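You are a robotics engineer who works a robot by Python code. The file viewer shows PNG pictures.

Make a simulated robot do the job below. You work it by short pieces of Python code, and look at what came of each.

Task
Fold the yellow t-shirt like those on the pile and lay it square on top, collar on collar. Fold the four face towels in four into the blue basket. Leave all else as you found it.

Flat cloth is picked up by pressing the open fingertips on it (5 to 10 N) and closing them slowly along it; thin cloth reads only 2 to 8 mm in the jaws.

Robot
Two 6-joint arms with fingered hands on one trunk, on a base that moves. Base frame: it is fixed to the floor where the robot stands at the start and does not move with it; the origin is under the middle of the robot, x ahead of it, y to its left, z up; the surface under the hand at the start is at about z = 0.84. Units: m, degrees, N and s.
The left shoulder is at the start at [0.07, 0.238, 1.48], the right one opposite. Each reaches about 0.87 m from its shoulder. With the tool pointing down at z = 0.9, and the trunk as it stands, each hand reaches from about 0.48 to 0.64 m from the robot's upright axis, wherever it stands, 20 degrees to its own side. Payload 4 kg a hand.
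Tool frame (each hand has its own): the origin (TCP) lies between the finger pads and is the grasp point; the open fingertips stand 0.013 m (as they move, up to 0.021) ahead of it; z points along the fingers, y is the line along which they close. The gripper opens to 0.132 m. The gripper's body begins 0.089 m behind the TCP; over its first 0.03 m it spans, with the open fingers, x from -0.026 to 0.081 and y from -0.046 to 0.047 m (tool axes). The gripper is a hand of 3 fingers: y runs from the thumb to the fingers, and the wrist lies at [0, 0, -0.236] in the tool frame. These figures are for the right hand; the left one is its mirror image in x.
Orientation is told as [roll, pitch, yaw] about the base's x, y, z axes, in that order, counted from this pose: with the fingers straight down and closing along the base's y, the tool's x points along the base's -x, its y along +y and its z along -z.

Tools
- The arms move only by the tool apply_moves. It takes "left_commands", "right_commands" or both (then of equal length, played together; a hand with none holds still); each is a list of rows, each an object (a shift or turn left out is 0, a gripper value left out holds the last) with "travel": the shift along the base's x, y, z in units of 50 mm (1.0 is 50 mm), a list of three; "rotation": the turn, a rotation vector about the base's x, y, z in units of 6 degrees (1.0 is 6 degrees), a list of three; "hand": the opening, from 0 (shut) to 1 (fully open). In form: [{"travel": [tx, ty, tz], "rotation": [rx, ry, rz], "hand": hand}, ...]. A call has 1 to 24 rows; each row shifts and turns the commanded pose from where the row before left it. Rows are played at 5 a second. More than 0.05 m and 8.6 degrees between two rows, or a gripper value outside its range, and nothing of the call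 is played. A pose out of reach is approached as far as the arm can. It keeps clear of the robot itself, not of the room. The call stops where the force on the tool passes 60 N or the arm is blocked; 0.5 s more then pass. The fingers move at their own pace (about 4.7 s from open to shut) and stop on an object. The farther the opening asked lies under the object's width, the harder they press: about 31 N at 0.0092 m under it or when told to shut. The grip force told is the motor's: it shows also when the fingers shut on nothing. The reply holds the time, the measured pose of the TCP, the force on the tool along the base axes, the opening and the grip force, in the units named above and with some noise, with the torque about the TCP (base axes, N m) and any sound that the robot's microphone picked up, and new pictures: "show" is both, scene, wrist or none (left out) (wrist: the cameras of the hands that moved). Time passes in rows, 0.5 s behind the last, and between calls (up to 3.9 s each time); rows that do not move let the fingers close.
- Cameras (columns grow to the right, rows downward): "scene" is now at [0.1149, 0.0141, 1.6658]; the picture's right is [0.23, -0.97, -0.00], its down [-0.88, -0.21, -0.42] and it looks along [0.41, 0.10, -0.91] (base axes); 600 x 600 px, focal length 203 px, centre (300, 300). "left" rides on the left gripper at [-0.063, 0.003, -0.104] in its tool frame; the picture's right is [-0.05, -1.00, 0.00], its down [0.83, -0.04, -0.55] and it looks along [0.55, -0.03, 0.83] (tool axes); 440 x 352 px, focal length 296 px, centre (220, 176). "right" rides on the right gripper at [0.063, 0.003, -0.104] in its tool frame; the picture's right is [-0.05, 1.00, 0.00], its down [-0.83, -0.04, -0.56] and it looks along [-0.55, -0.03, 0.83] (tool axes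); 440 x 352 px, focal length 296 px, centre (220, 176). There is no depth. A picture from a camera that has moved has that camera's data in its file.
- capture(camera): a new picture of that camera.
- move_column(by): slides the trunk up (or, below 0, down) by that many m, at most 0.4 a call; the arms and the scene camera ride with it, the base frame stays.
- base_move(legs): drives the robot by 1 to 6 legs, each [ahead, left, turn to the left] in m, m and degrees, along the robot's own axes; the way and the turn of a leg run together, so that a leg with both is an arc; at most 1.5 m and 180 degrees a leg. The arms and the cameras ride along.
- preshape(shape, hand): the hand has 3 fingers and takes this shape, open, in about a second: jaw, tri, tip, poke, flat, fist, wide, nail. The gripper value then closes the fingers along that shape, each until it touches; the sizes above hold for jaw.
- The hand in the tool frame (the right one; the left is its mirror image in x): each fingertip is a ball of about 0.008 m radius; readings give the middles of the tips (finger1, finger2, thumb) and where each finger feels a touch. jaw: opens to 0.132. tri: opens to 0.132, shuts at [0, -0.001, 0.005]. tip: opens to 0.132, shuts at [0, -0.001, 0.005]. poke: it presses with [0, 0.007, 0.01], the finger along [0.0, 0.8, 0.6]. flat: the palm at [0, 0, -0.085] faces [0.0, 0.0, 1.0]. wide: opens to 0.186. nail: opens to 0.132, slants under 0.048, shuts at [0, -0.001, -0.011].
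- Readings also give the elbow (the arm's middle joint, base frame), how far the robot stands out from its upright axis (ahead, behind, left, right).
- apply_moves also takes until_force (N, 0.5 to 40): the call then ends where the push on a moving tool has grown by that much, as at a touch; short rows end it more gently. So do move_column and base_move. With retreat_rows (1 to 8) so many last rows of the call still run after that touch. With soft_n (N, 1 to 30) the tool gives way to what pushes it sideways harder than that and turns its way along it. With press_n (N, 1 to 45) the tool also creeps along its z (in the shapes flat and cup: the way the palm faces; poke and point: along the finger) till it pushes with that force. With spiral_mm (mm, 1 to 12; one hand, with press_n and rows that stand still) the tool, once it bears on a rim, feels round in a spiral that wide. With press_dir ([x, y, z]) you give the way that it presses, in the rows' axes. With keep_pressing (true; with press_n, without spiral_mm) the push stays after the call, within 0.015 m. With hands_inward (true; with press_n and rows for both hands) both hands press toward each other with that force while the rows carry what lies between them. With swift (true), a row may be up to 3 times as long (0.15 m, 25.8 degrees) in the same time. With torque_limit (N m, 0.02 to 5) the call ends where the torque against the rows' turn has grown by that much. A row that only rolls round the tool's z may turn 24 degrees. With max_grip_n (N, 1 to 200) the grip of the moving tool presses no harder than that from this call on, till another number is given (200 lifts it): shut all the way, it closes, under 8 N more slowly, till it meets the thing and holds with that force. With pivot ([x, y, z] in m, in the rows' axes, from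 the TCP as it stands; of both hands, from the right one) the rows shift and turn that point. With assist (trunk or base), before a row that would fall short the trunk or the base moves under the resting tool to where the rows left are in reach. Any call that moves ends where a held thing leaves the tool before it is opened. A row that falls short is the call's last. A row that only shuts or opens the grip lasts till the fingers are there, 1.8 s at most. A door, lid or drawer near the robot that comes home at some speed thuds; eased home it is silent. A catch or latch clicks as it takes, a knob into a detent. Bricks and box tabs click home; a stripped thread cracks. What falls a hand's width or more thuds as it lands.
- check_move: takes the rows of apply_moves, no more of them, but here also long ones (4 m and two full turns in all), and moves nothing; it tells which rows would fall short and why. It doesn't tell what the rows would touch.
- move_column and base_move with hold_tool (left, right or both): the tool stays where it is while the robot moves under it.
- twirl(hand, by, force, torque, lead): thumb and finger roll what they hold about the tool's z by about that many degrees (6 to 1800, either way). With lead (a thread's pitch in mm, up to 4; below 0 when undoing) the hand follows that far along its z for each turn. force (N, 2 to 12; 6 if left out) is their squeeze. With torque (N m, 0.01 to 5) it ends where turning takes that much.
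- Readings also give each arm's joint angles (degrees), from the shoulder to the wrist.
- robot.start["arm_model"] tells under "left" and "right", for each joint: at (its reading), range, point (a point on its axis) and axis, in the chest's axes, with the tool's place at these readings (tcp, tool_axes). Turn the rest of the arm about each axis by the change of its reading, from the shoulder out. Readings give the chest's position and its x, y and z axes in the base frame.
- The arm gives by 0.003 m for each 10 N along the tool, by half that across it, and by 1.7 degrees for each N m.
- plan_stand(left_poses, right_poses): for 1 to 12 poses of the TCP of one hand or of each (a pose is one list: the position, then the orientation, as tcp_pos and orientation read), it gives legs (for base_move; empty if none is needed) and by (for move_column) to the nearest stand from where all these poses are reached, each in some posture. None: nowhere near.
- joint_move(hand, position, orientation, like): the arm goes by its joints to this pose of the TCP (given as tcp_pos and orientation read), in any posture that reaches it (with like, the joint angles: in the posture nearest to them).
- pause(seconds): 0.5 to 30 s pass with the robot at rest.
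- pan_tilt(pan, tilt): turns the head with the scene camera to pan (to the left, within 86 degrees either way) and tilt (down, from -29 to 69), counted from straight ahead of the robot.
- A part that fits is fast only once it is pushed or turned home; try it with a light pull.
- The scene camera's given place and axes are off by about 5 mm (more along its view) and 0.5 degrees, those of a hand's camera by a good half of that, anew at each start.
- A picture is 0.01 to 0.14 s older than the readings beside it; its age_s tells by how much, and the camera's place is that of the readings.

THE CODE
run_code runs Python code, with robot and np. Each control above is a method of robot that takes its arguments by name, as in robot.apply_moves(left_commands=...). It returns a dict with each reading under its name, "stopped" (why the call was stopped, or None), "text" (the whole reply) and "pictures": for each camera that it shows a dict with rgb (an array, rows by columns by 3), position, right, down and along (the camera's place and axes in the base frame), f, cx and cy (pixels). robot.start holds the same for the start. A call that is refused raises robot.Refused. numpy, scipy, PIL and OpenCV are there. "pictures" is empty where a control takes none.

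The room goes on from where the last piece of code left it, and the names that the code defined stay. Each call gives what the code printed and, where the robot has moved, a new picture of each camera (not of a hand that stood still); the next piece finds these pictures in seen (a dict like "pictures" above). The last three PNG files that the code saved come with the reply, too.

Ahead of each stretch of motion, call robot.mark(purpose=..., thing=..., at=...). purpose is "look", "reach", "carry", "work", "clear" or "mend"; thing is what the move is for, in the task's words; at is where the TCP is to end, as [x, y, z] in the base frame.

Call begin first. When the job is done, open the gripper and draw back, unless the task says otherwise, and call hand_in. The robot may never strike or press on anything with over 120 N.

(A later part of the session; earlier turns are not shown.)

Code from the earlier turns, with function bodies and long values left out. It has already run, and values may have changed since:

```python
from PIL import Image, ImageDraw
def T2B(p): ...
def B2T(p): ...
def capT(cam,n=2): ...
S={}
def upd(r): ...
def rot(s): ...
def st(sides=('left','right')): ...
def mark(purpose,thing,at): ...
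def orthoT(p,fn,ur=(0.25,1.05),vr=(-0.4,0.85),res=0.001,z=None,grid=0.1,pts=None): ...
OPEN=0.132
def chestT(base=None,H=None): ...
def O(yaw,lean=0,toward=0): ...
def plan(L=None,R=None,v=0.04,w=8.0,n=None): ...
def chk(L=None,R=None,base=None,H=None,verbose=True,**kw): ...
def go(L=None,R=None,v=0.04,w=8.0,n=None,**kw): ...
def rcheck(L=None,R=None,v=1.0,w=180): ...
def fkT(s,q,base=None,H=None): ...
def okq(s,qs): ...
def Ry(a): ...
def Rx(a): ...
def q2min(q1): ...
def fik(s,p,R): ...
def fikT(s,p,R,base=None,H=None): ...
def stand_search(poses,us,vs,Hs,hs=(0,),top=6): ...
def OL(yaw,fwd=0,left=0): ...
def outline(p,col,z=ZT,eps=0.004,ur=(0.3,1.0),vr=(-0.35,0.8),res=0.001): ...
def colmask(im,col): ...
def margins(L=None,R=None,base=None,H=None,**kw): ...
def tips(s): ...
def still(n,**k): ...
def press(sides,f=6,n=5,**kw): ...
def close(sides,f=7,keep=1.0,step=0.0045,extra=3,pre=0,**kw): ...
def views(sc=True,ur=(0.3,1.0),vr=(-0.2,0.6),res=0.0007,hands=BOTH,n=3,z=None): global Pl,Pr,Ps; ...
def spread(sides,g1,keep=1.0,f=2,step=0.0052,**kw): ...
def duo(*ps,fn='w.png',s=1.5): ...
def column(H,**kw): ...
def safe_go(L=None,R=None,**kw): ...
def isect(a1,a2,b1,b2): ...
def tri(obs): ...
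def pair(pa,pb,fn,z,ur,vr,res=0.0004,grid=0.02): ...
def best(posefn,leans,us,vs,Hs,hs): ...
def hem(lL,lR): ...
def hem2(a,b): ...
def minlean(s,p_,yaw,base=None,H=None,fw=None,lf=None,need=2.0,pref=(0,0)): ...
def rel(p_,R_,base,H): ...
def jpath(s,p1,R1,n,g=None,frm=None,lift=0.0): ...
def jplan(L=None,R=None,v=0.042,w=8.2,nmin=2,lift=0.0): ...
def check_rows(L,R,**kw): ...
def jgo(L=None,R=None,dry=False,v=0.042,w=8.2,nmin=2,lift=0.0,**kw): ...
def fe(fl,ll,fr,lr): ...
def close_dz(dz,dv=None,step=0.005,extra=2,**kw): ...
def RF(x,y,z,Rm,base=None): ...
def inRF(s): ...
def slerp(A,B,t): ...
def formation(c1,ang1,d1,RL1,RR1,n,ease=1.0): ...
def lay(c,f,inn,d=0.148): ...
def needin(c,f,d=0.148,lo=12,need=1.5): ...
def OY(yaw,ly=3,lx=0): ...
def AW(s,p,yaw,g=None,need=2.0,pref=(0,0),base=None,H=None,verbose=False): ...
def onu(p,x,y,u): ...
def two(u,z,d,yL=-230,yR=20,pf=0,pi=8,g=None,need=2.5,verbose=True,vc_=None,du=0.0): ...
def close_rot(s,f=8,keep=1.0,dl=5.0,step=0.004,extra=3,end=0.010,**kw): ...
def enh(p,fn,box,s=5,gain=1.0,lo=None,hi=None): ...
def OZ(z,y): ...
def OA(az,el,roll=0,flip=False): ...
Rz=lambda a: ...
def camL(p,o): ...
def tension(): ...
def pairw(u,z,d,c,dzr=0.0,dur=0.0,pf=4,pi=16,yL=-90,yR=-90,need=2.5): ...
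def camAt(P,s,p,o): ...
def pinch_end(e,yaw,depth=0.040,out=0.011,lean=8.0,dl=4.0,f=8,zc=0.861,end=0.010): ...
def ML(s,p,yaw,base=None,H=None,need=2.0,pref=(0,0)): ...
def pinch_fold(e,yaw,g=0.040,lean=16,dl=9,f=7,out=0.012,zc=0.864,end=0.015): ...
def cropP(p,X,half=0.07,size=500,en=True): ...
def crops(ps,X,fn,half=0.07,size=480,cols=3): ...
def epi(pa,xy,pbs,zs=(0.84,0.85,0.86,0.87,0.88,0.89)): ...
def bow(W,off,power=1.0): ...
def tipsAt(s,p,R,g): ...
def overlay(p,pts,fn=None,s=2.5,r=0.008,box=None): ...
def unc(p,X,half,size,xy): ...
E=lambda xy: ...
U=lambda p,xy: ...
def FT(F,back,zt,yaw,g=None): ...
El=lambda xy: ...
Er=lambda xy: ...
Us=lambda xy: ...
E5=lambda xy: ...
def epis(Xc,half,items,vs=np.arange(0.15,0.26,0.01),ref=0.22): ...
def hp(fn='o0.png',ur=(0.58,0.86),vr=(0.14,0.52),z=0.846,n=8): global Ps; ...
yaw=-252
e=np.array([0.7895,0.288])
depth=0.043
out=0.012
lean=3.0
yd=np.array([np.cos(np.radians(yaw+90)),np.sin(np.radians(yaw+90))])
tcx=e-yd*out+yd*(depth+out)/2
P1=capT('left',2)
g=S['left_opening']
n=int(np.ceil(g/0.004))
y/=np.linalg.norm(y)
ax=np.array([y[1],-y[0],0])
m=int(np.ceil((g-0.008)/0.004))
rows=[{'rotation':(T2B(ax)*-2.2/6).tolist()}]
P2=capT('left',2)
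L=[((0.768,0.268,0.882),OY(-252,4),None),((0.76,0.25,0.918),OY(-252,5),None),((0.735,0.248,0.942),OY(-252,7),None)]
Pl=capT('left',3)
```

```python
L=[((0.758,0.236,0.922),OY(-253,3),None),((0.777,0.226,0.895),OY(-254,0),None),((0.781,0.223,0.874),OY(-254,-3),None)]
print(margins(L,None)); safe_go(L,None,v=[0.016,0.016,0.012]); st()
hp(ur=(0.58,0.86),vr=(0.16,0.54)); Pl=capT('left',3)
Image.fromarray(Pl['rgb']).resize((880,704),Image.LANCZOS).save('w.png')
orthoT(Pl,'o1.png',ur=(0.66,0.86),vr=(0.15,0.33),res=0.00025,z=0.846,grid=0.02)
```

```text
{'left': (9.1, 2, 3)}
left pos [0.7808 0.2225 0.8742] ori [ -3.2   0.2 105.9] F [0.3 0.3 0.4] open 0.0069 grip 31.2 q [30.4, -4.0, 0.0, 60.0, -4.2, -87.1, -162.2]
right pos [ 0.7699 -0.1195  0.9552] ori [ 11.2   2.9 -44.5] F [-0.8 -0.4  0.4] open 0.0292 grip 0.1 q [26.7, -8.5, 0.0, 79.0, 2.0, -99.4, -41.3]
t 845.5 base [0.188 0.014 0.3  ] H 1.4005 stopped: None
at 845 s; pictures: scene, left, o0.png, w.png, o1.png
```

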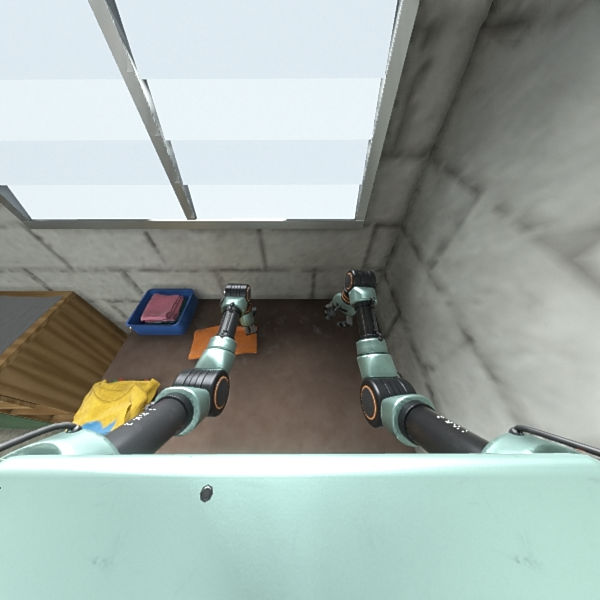

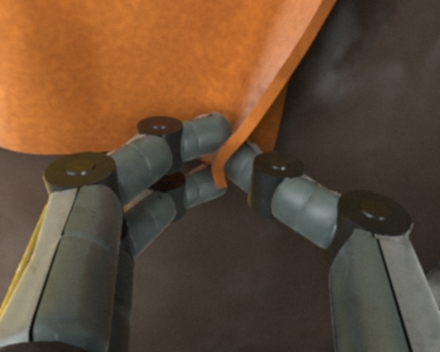

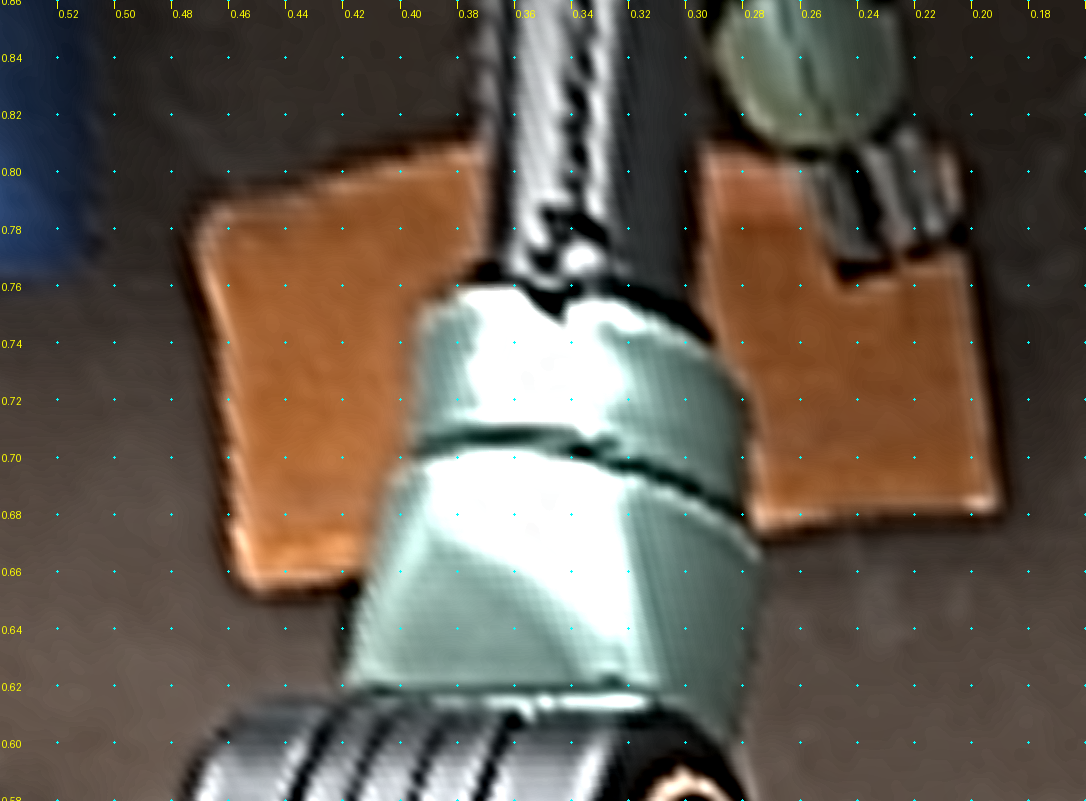

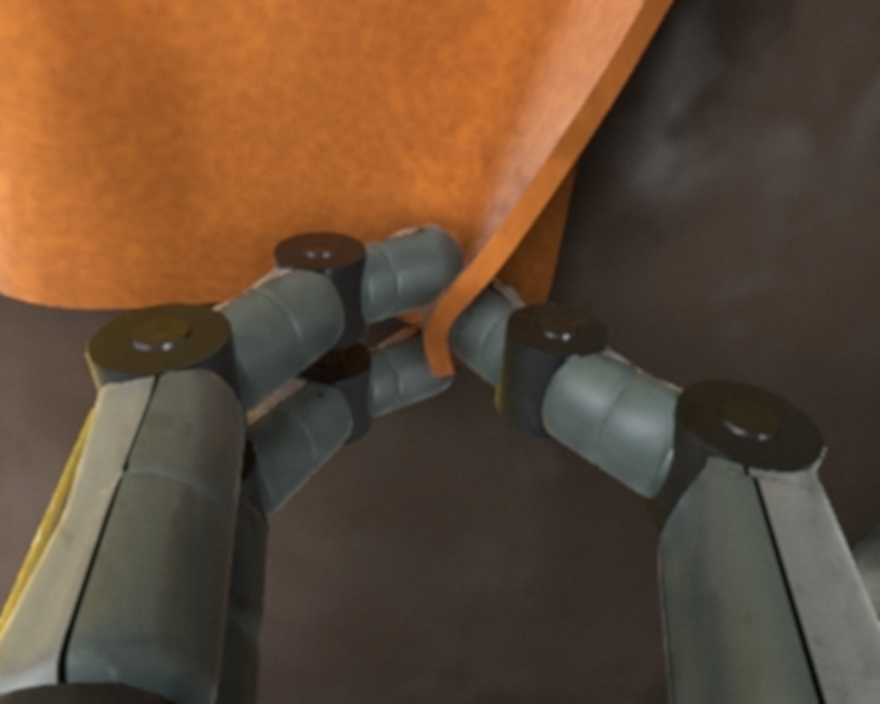

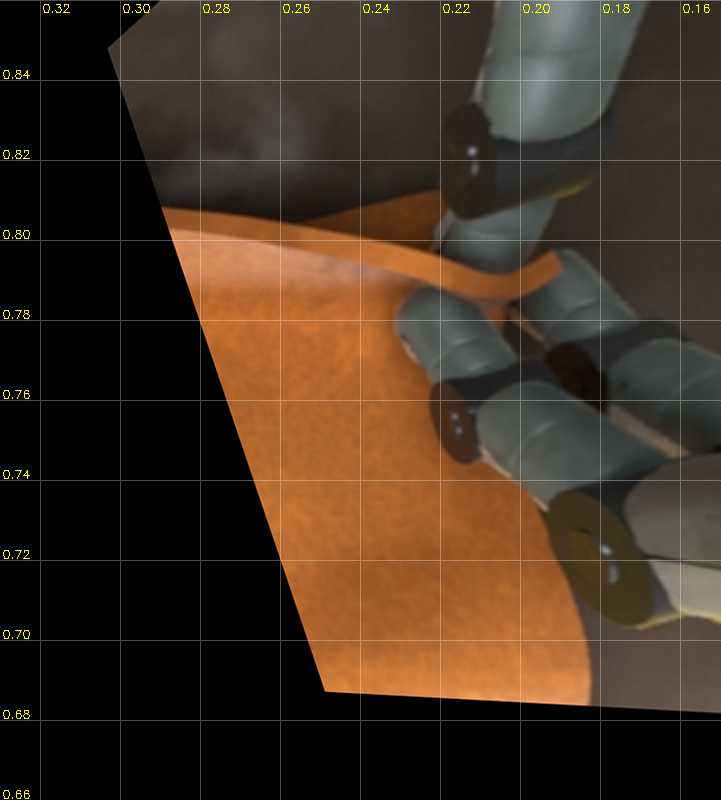

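```python
safe_go([((0.775,0.224,0.867),OY(-254,-2),None)],None,v=0.008)
safe_go([((0.785,0.227,0.869),OY(-254,-2),0.028)],None,n=3); Pa=capT('left',1)
mark('reach','orange face towel',(0.718,0.45,0.91))
L=[((0.783,0.232,0.895),OY(-250,0),0.03),((0.745,0.36,0.935),OL(-208,2,-4),0.038),((0.718,0.452,0.912),OY(-174,9),0.04)]
print(margins(L,None)); safe_go(L,None,v=[0.016,0.035,0.03]); st()
hp(ur=(0.58,0.86),vr=(0.16,0.54)); Pl=capT('left',3)
Image.fromarray(np.hstack([Pa['rgb'],Pl['rgb']])).resize((1760,704),Image.LANCZOS).save('w.png')
orthoT(Pl,'o1.png',ur=(0.64,0.84),vr=(0.36,0.53),res=0.00025,z=0.846,grid=0.02)
```

```text
{'left': (11.3, 0, 12)}
left pos [0.7169 0.4522 0.912 ] ori [ 9.000e+00 -1.000e-01 -1.741e+02] F [0.3 0.3 0.5] open 0.0391 grip 0.1 q [24.1, 29.4, 0.0, 66.2, 35.6, -93.7, -95.1]
right pos [ 0.7702 -0.119   0.9551] ori [ 11.1   2.9 -44.5] F [-0.8 -0.4  0.4] open 0.0292 grip 0.0 q [26.8, -8.4, 0.0, 78.9, 2.1, -99.3, -41.3]
t 850.6 base [0.188 0.014 0.3  ] H 1.4005 stopped: None
at 851 s; pictures: scene, left, o0.png, w.png, o1.png
```

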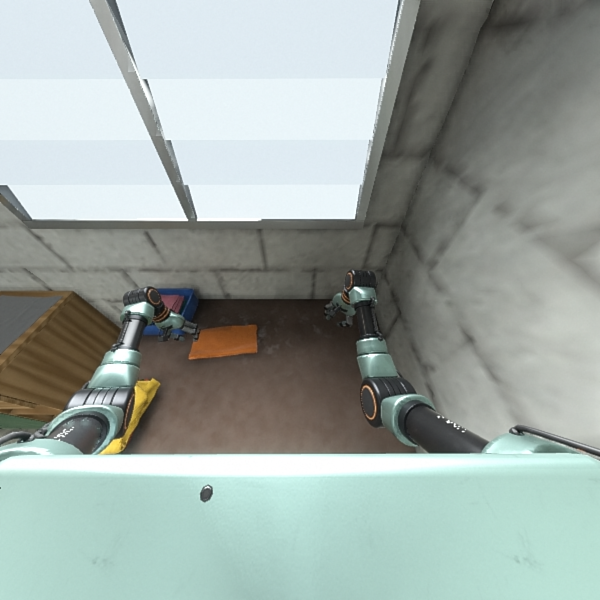

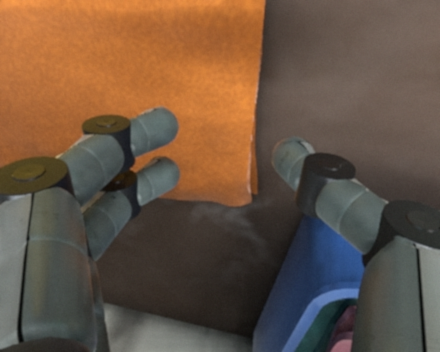

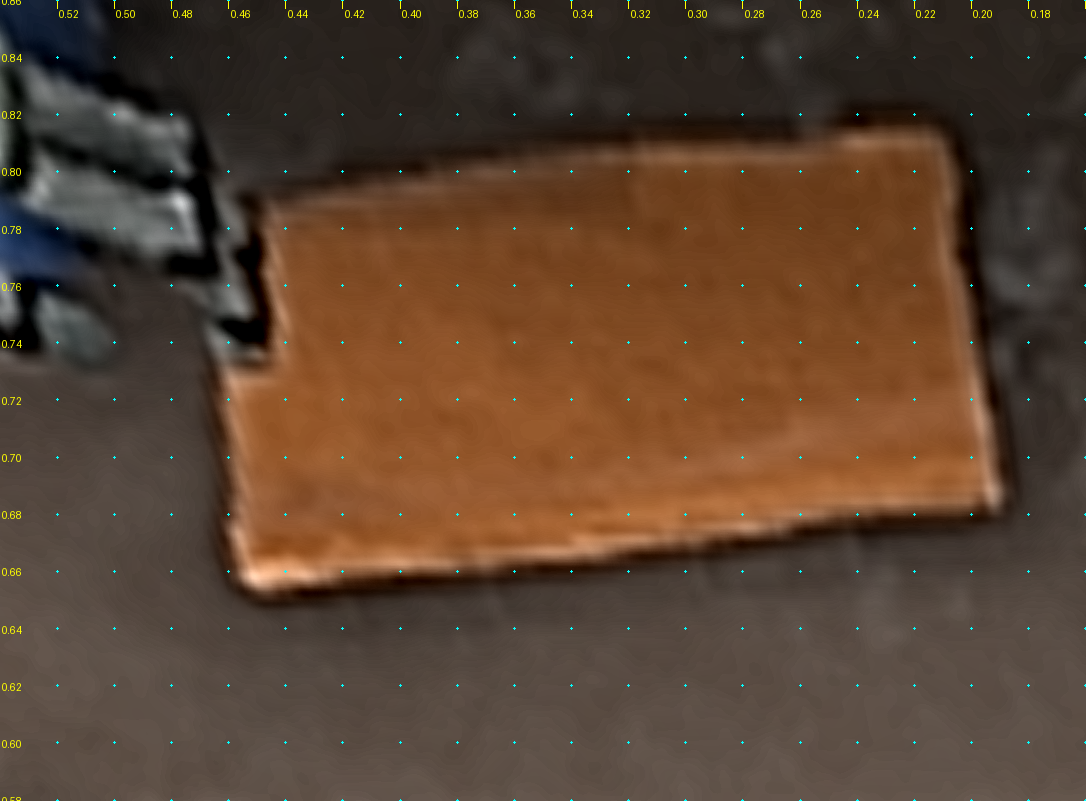

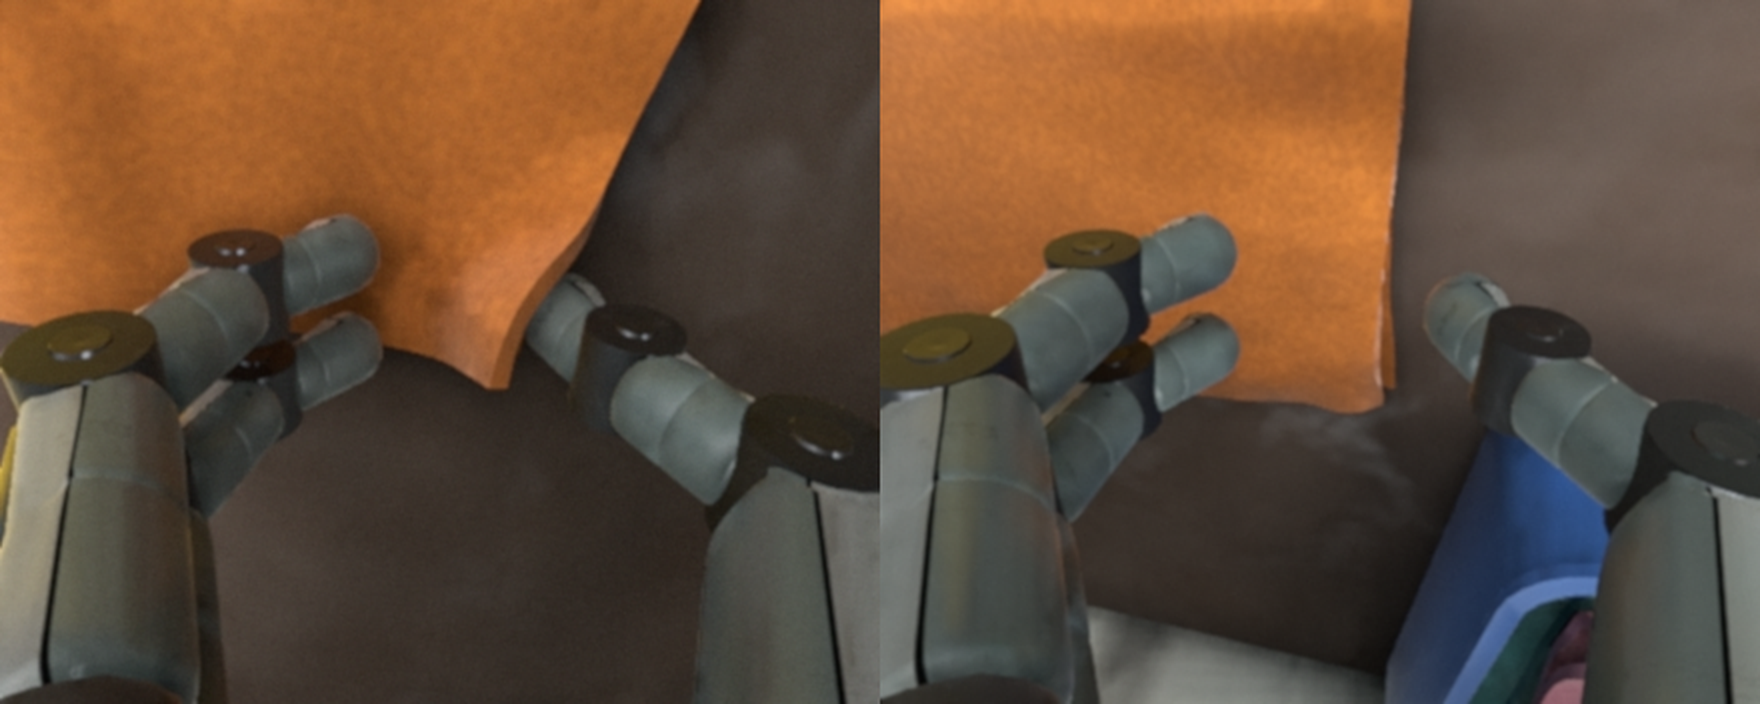

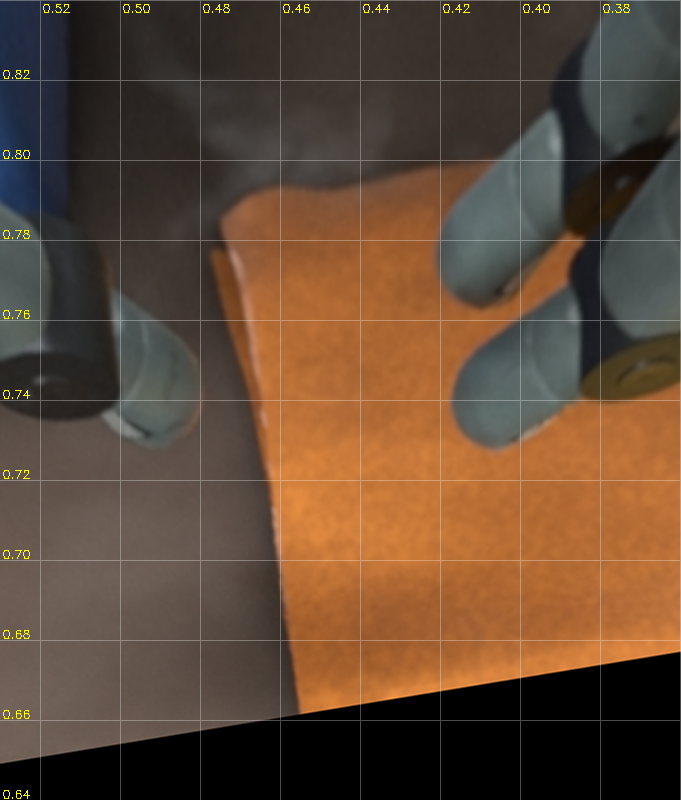

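```python
def pinch_end2(e,yaw,depth=0.052,out=0.011,dz=0.0080,f=8,end=0.012,cap_=19.0):
    yd=np.array([np.cos(np.radians(yaw+90)),np.sin(np.radians(yaw+90))])
    lf=lambda g_: min(cap_,np.degrees(np.arcsin(min(1,dz/(g_+0.017)))))
    g=depth+out-0.0165; lean=lf(g); tc=np.array(e)-yd*out+yd*(depth+out)/2
    safe_go([((*tc,0.886),OY(yaw,lean),g),((*tc,0.861),OY(yaw,lean),g)],None,v=[0.03,0.016])
    press(['left'],f,4)
    print('pressed',round(lean,1),tips('left').round(4).tolist(),B2T(S['left_ft_force']).round(1)); P1=capT('left',1)
    g=S['left_opening']; n=int(np.ceil(g/0.004)); y=np.array([*yd,0]); ax=np.array([y[1],-y[0],0]); rows=[]; gp=g; lp=lean
    for i in range(n):
        gi=max(0,g*(1-(i+1)/n)); ge=max(gi,end); li=max(lp,lf(ge))
        rows.append({'travel':(T2B(y*(gp-ge)/2)/0.05).tolist(),'rotation':(T2B(ax)*(li-lp)/6).tolist(),'hand':float(gi/OPEN)}); gp=ge; lp=li
    upd(robot.apply_moves(left_commands=rows+still(3,hand=0.0),press_n=f))
    print('closed',round(lp,1),tips('left').round(4).tolist(),S['left_opening'],S['left_gripper_force'])
    return P1
print([round(float(fikT('left',(0.726,0.42,0.853),OY(-174,l))[1]),1) for l in (7,17)])
mark('reach','orange face towel',(0.727,0.42,0.855))
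P1=pinch_end2((0.724,0.4635),-174)
P2=capT('left',2)
Image.fromarray(np.hstack([P1['rgb'],P2['rgb']])).resize((1760,704),Image.LANCZOS).save('w.png')
```

```text
[14.6, 11.9]
pressed 7.2 [[0.7172, 0.4104, 0.8575], [0.7419, 0.413, 0.8575], [0.7232, 0.474, 0.8503]] [-1.   0.9  6.1]
closed 16.0 [[0.7189, 0.414, 0.8544], [0.7425, 0.4165, 0.8544], [0.7285, 0.4335, 0.8529]] 0.0131 31.6
at 857 s; pictures: scene, left, w.png
```

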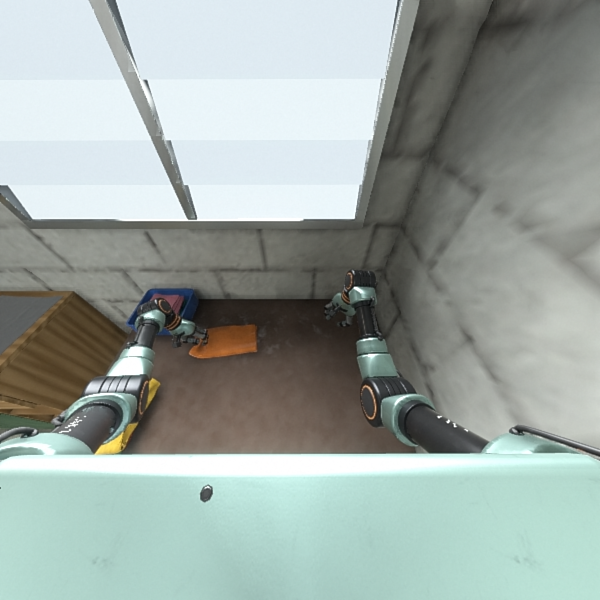

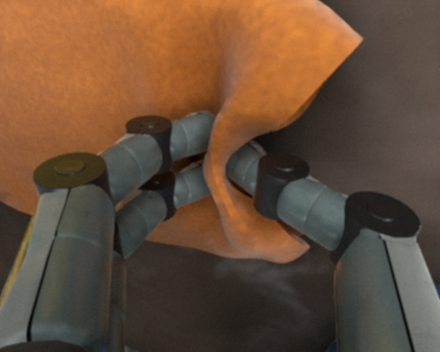

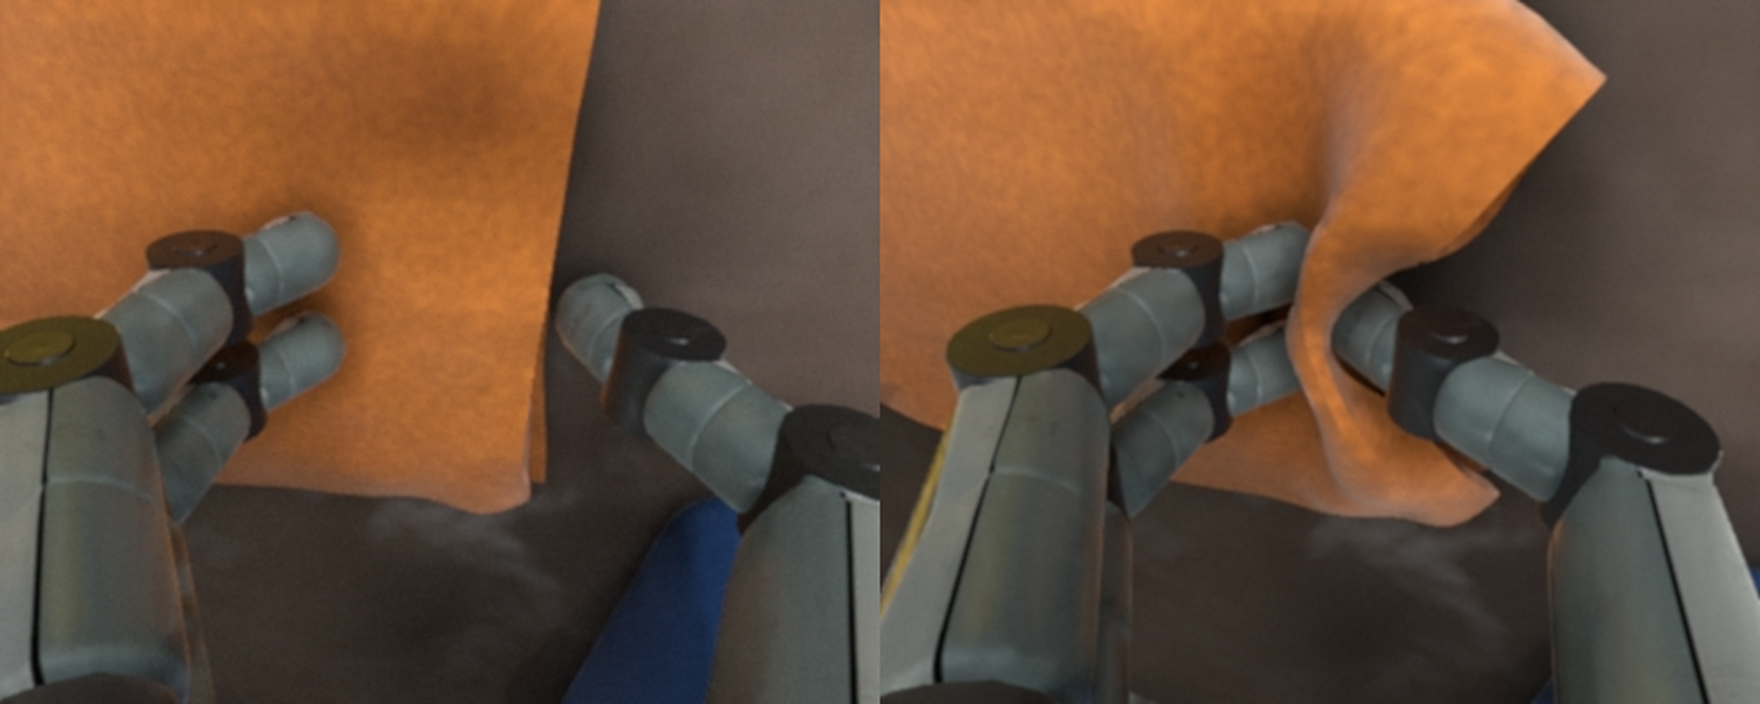

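```python
e0=np.array([0.724,0.4635]); a_=np.array([0.105,-0.994]); a_/=np.linalg.norm(a_)
W=lambda s,z:(*(e0+a_*s),z)
mark('work','orange face towel',W(0.221,0.88))
L=[(W(0.045,0.876),OY(-174,13),None),(W(0.057,0.90),OY(-174,9),None),(W(0.087,0.92),OY(-174,5),None)]
safe_go(L,None,v=[0.012,0.016,0.02]); st()
hp(ur=(0.58,0.86),vr=(0.16,0.54)); Pl=capT('left',3)
Image.fromarray(Pl['rgb']).resize((880,704),Image.LANCZOS).save('w.png')
```

```text
left pos [0.7321 0.3751 0.9172] ori [   4.7   -0.2 -174.1] F [0.2 0.3 0.5] open 0.012 grip 31.1 q [24.3, 18.5, 0.0, 73.5, 21.8, -98.6, -88.6]
right pos [ 0.7701 -0.1193  0.9552] ori [ 11.1   2.9 -44.5] F [-0.8 -0.4  0.3] open 0.0292 grip 0.0 q [26.8, -8.4, 0.0, 79.0, 2.0, -99.4, -41.3]
t 858.5 base [0.188 0.014 0.3  ] H 1.4005 stopped: None
at 859 s; pictures: scene, left, o0.png, w.png
```

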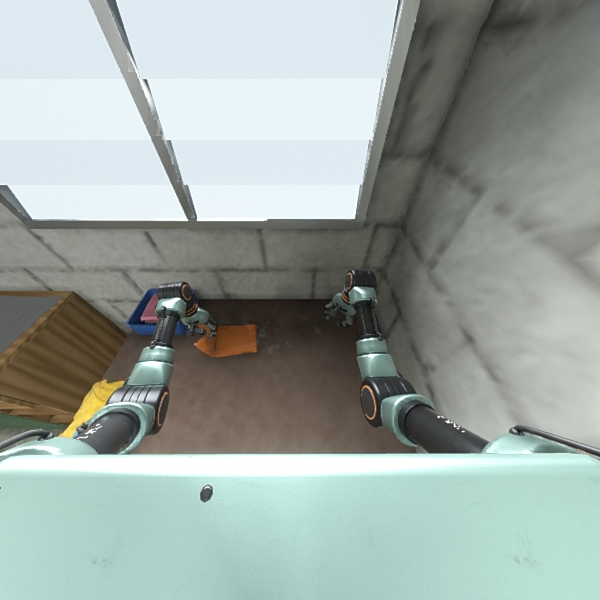

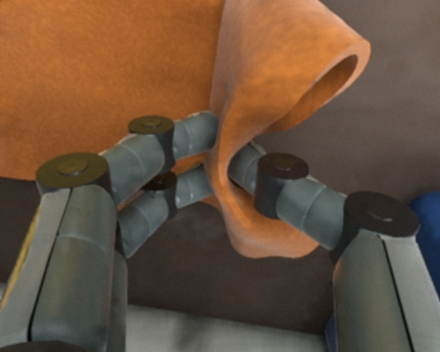

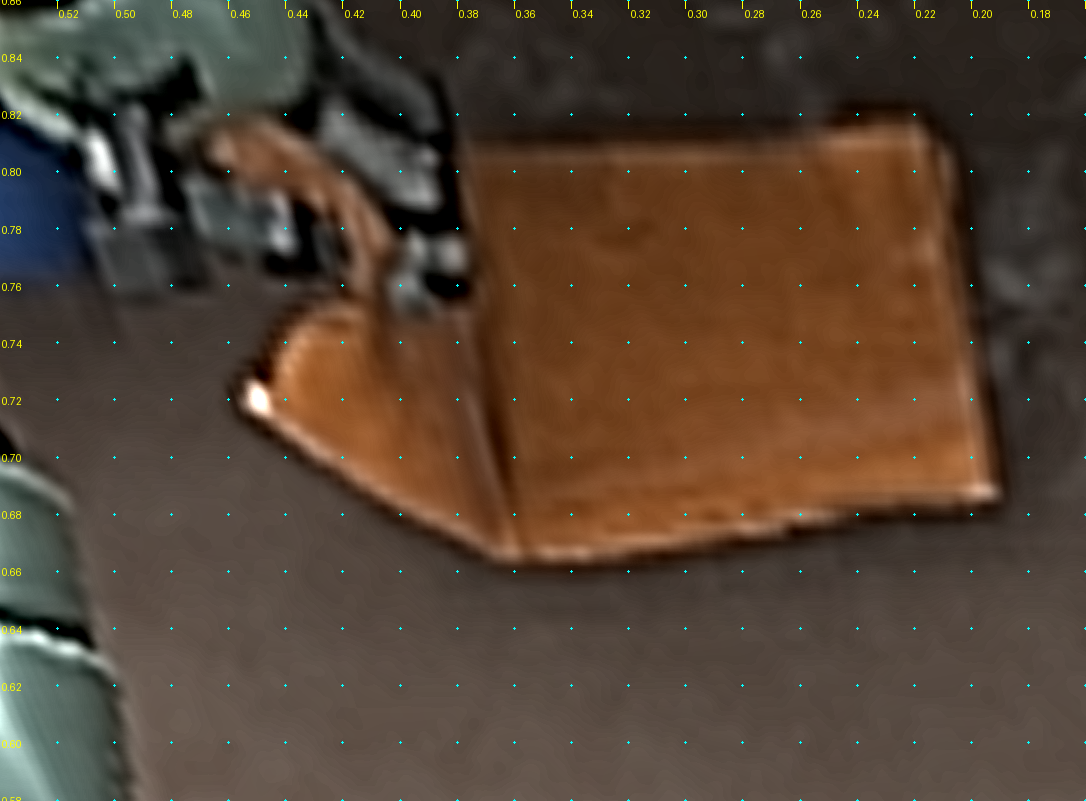

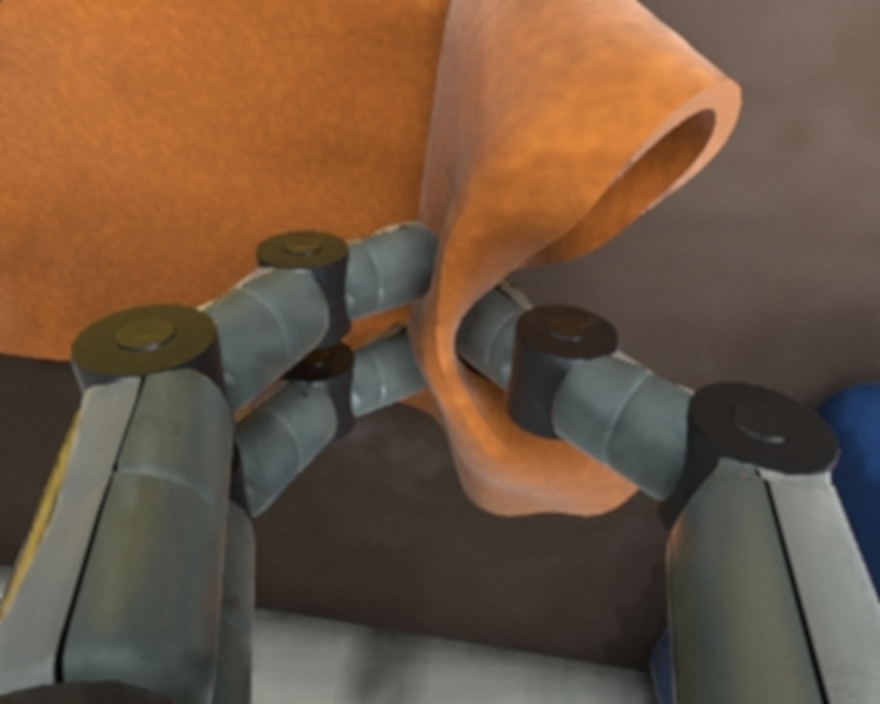

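```python
def fw(s,z,ly,g=None):
    p=W(s,z)
    for lx in (0,2,4,6,8,10,12,14,16):
        if fikT('left',p,OY(-174,ly,lx))[1]>2.5: return (p,OY(-174,ly,lx),g)
    for ly2 in range(int(ly),12,2):
        for lx in (0,4,8,12):
            if fikT('left',p,OY(-174,ly2,lx))[1]>2.5: print('lean cut',s,ly2,lx); return (p,OY(-174,ly2,lx),g)
    raise RuntimeError
L=[fw(0.145,0.917,-4),fw(0.19,0.902,-10),fw(0.211,0.887,-12)]
print(margins(L,None)); print([np.round(fw(s,0.882,ly)[1][:,2],2) for s,ly in ((0.221,-12),(0.28,-4))])
safe_go(L,None,v=[0.026,0.022,0.014]); st()
hp(ur=(0.58,0.86),vr=(0.12,0.50)); Pl=capT('left',3)
Image.fromarray(Pl['rgb']).resize((880,704),Image.LANCZOS).save('w.png')
orthoT(Pl,'o1.png',ur=(0.66,0.86),vr=(0.16,0.38),res=0.00028,z=0.852,grid=0.02)
```

```text
{'left': (5.6, 4, 5)}
[array([-0.02,  0.21, -0.98]), array([-0.04,  0.07, -1.  ])]
left pos [0.7464 0.253  0.8857] ori [-1.200e+01  1.000e-01 -1.738e+02] F [0.4 0.3 0.3] open 0.0115 grip 30.3 q [26.7, -6.1, 0.0, 66.6, -17.4, -94.9, -82.3]
right pos [ 0.7701 -0.1198  0.9551] ori [ 11.2   2.9 -44.5] F [-0.8 -0.3  0.4] open 0.0292 grip 0.0 q [26.7, -8.5, 0.0, 79.0, 2.0, -99.4, -41.3]
t 860.8 base [0.188 0.014 0.3  ] H 1.4005 stopped: None
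at 861 s; pictures: scene, left, o0.png, w.png, o1.png
```

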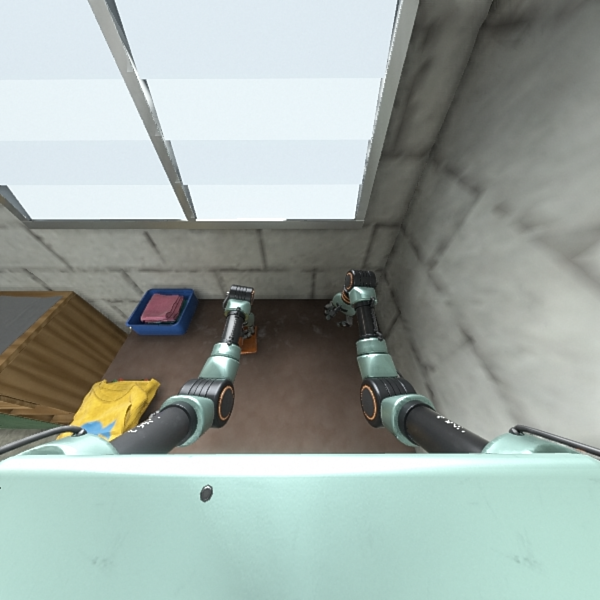

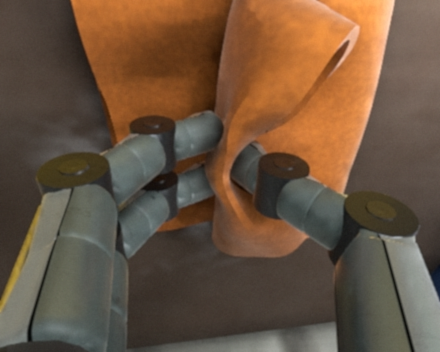

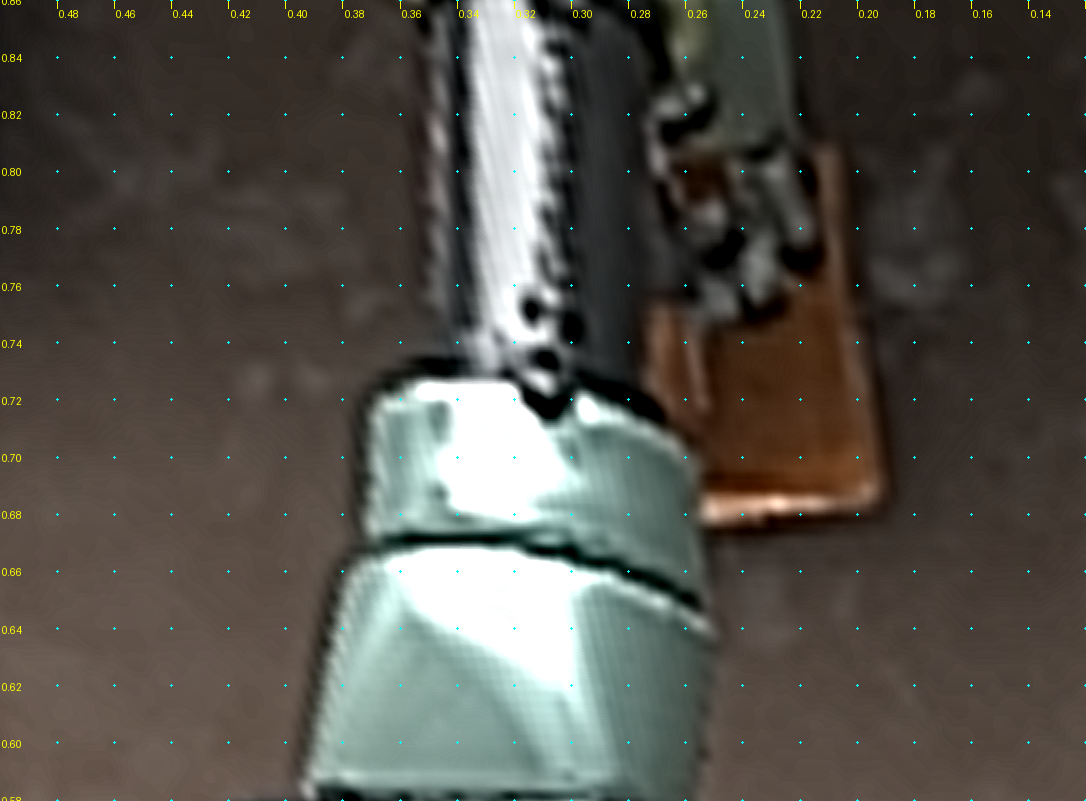

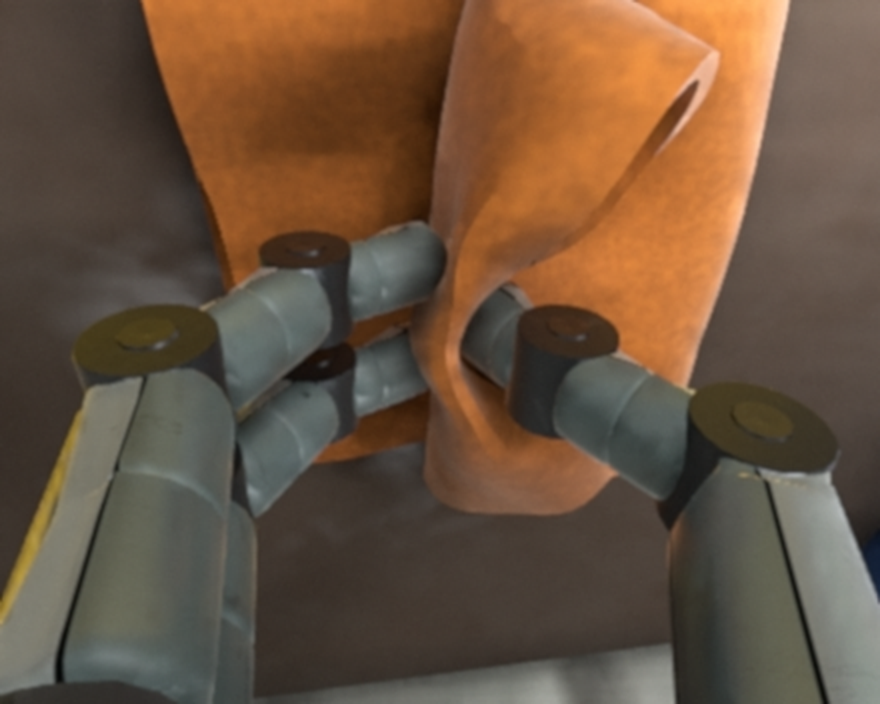

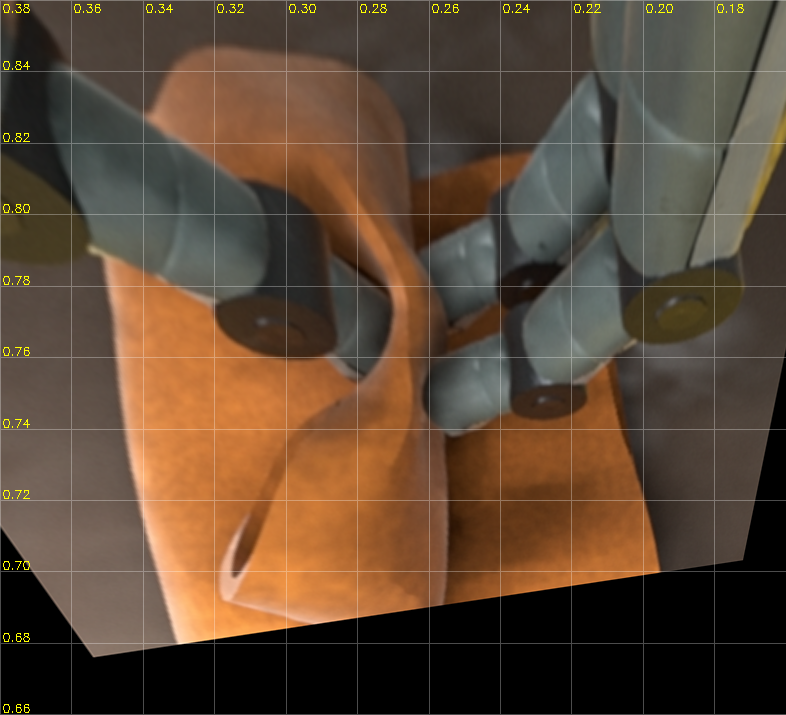

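```python
safe_go([fw(0.220,0.880,-12)],None,v=0.008)
safe_go([fw(0.214,0.881,-12,0.027)],None,n=3); st()
Pl=capT('left',3)
Image.fromarray(Pl['rgb']).resize((880,704),Image.LANCZOS).save('w.png')
```

```text
left pos [0.7461 0.2498 0.8801] ori [ -11.8    0.  -173.8] F [0.5 0.2 0.6] open 0.029 grip 3.7 q [26.8, -6.4, 0.0, 65.4, -17.4, -94.0, -81.8]
right pos [ 0.7701 -0.1196  0.9551] ori [ 11.2   2.9 -44.5] F [-0.7 -0.4  0.4] open 0.0292 grip 0.1 q [26.7, -8.4, 0.0, 79.0, 2.0, -99.4, -41.3]
t 862.7 base [0.188 0.014 0.3  ] H 1.4005 stopped: None
at 863 s; pictures: scene, left, w.png
```

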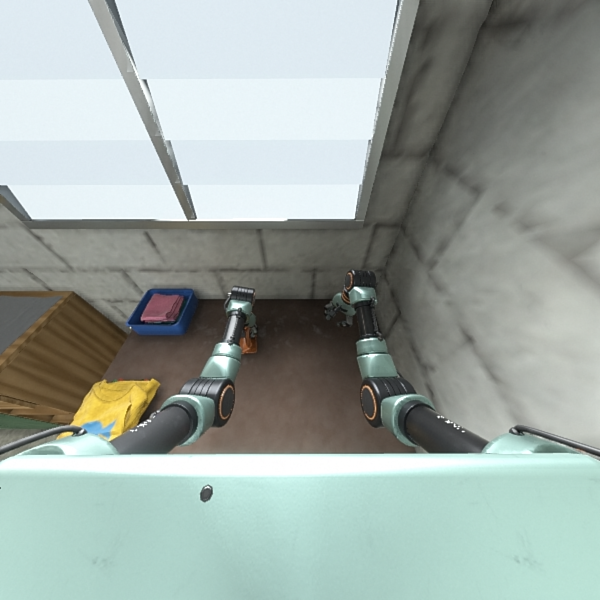

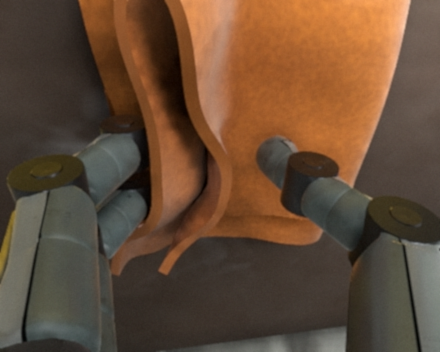

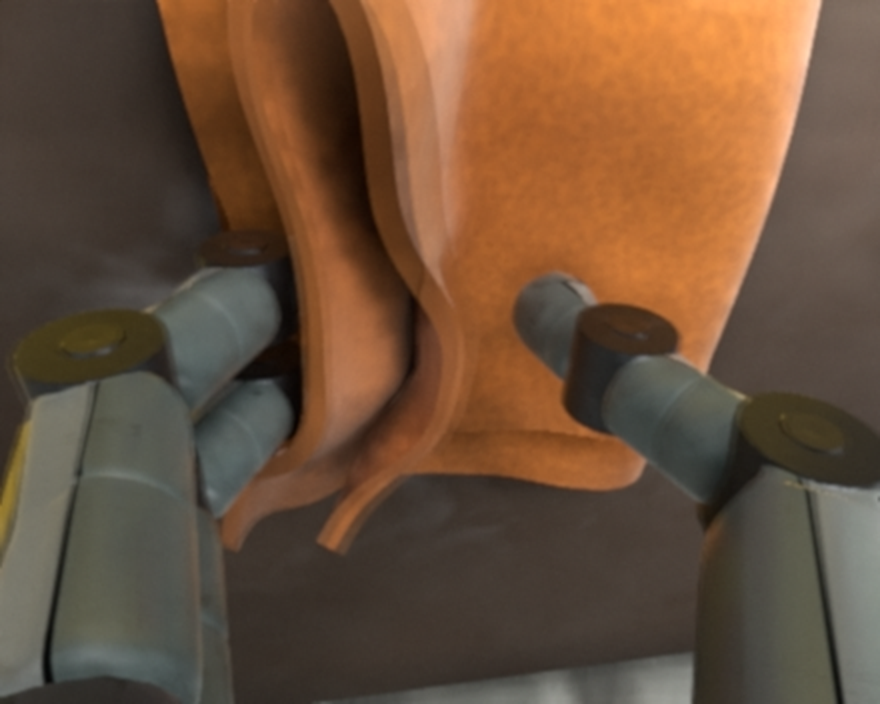

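```python
L=[fw(0.243,0.881,-8,0.029),fw(0.270,0.886,-4,0.029),fw(0.268,0.915,0,0.032)]
print(margins(L,None))
safe_go(L,None,v=[0.014,0.014,0.02]); Pa=capT('left',1)
mark('reach','orange face towel',(0.738,0.32,0.925))
safe_go([((0.738,0.322,0.93),OY(-174,16),0.04)],None,v=0.03); st()
hp(ur=(0.6,0.86),vr=(0.12,0.44),z=0.855); Pl=capT('left',3)
Image.fromarray(np.hstack([Pa['rgb'],Pl['rgb']])).resize((1760,704),Image.LANCZOS).save('w.png')
orthoT(Pl,'o1.png',ur=(0.66,0.86),vr=(0.16,0.40),res=0.00028,z=0.856,grid=0.02)
```

```text
{'left': (3.0, 1, 3)}
left pos [0.7384 0.3222 0.9307] ori [  15.9   -0.2 -173.8] F [ 0.4 -0.2  0.6] open 0.0382 grip 0.0 q [24.4, 17.7, 0.0, 74.6, 32.5, -99.0, -85.9]
right pos [ 0.7701 -0.1195  0.9551] ori [ 11.1   2.9 -44.5] F [-1.1 -0.2  0.1] open 0.0292 grip 0.0 q [26.7, -8.4, 0.0, 78.9, 2.0, -99.3, -41.3]
t 866.8 base [0.188 0.014 0.3  ] H 1.4005 stopped: None
at 867 s; pictures: scene, left, o0.png, w.png, o1.png
```

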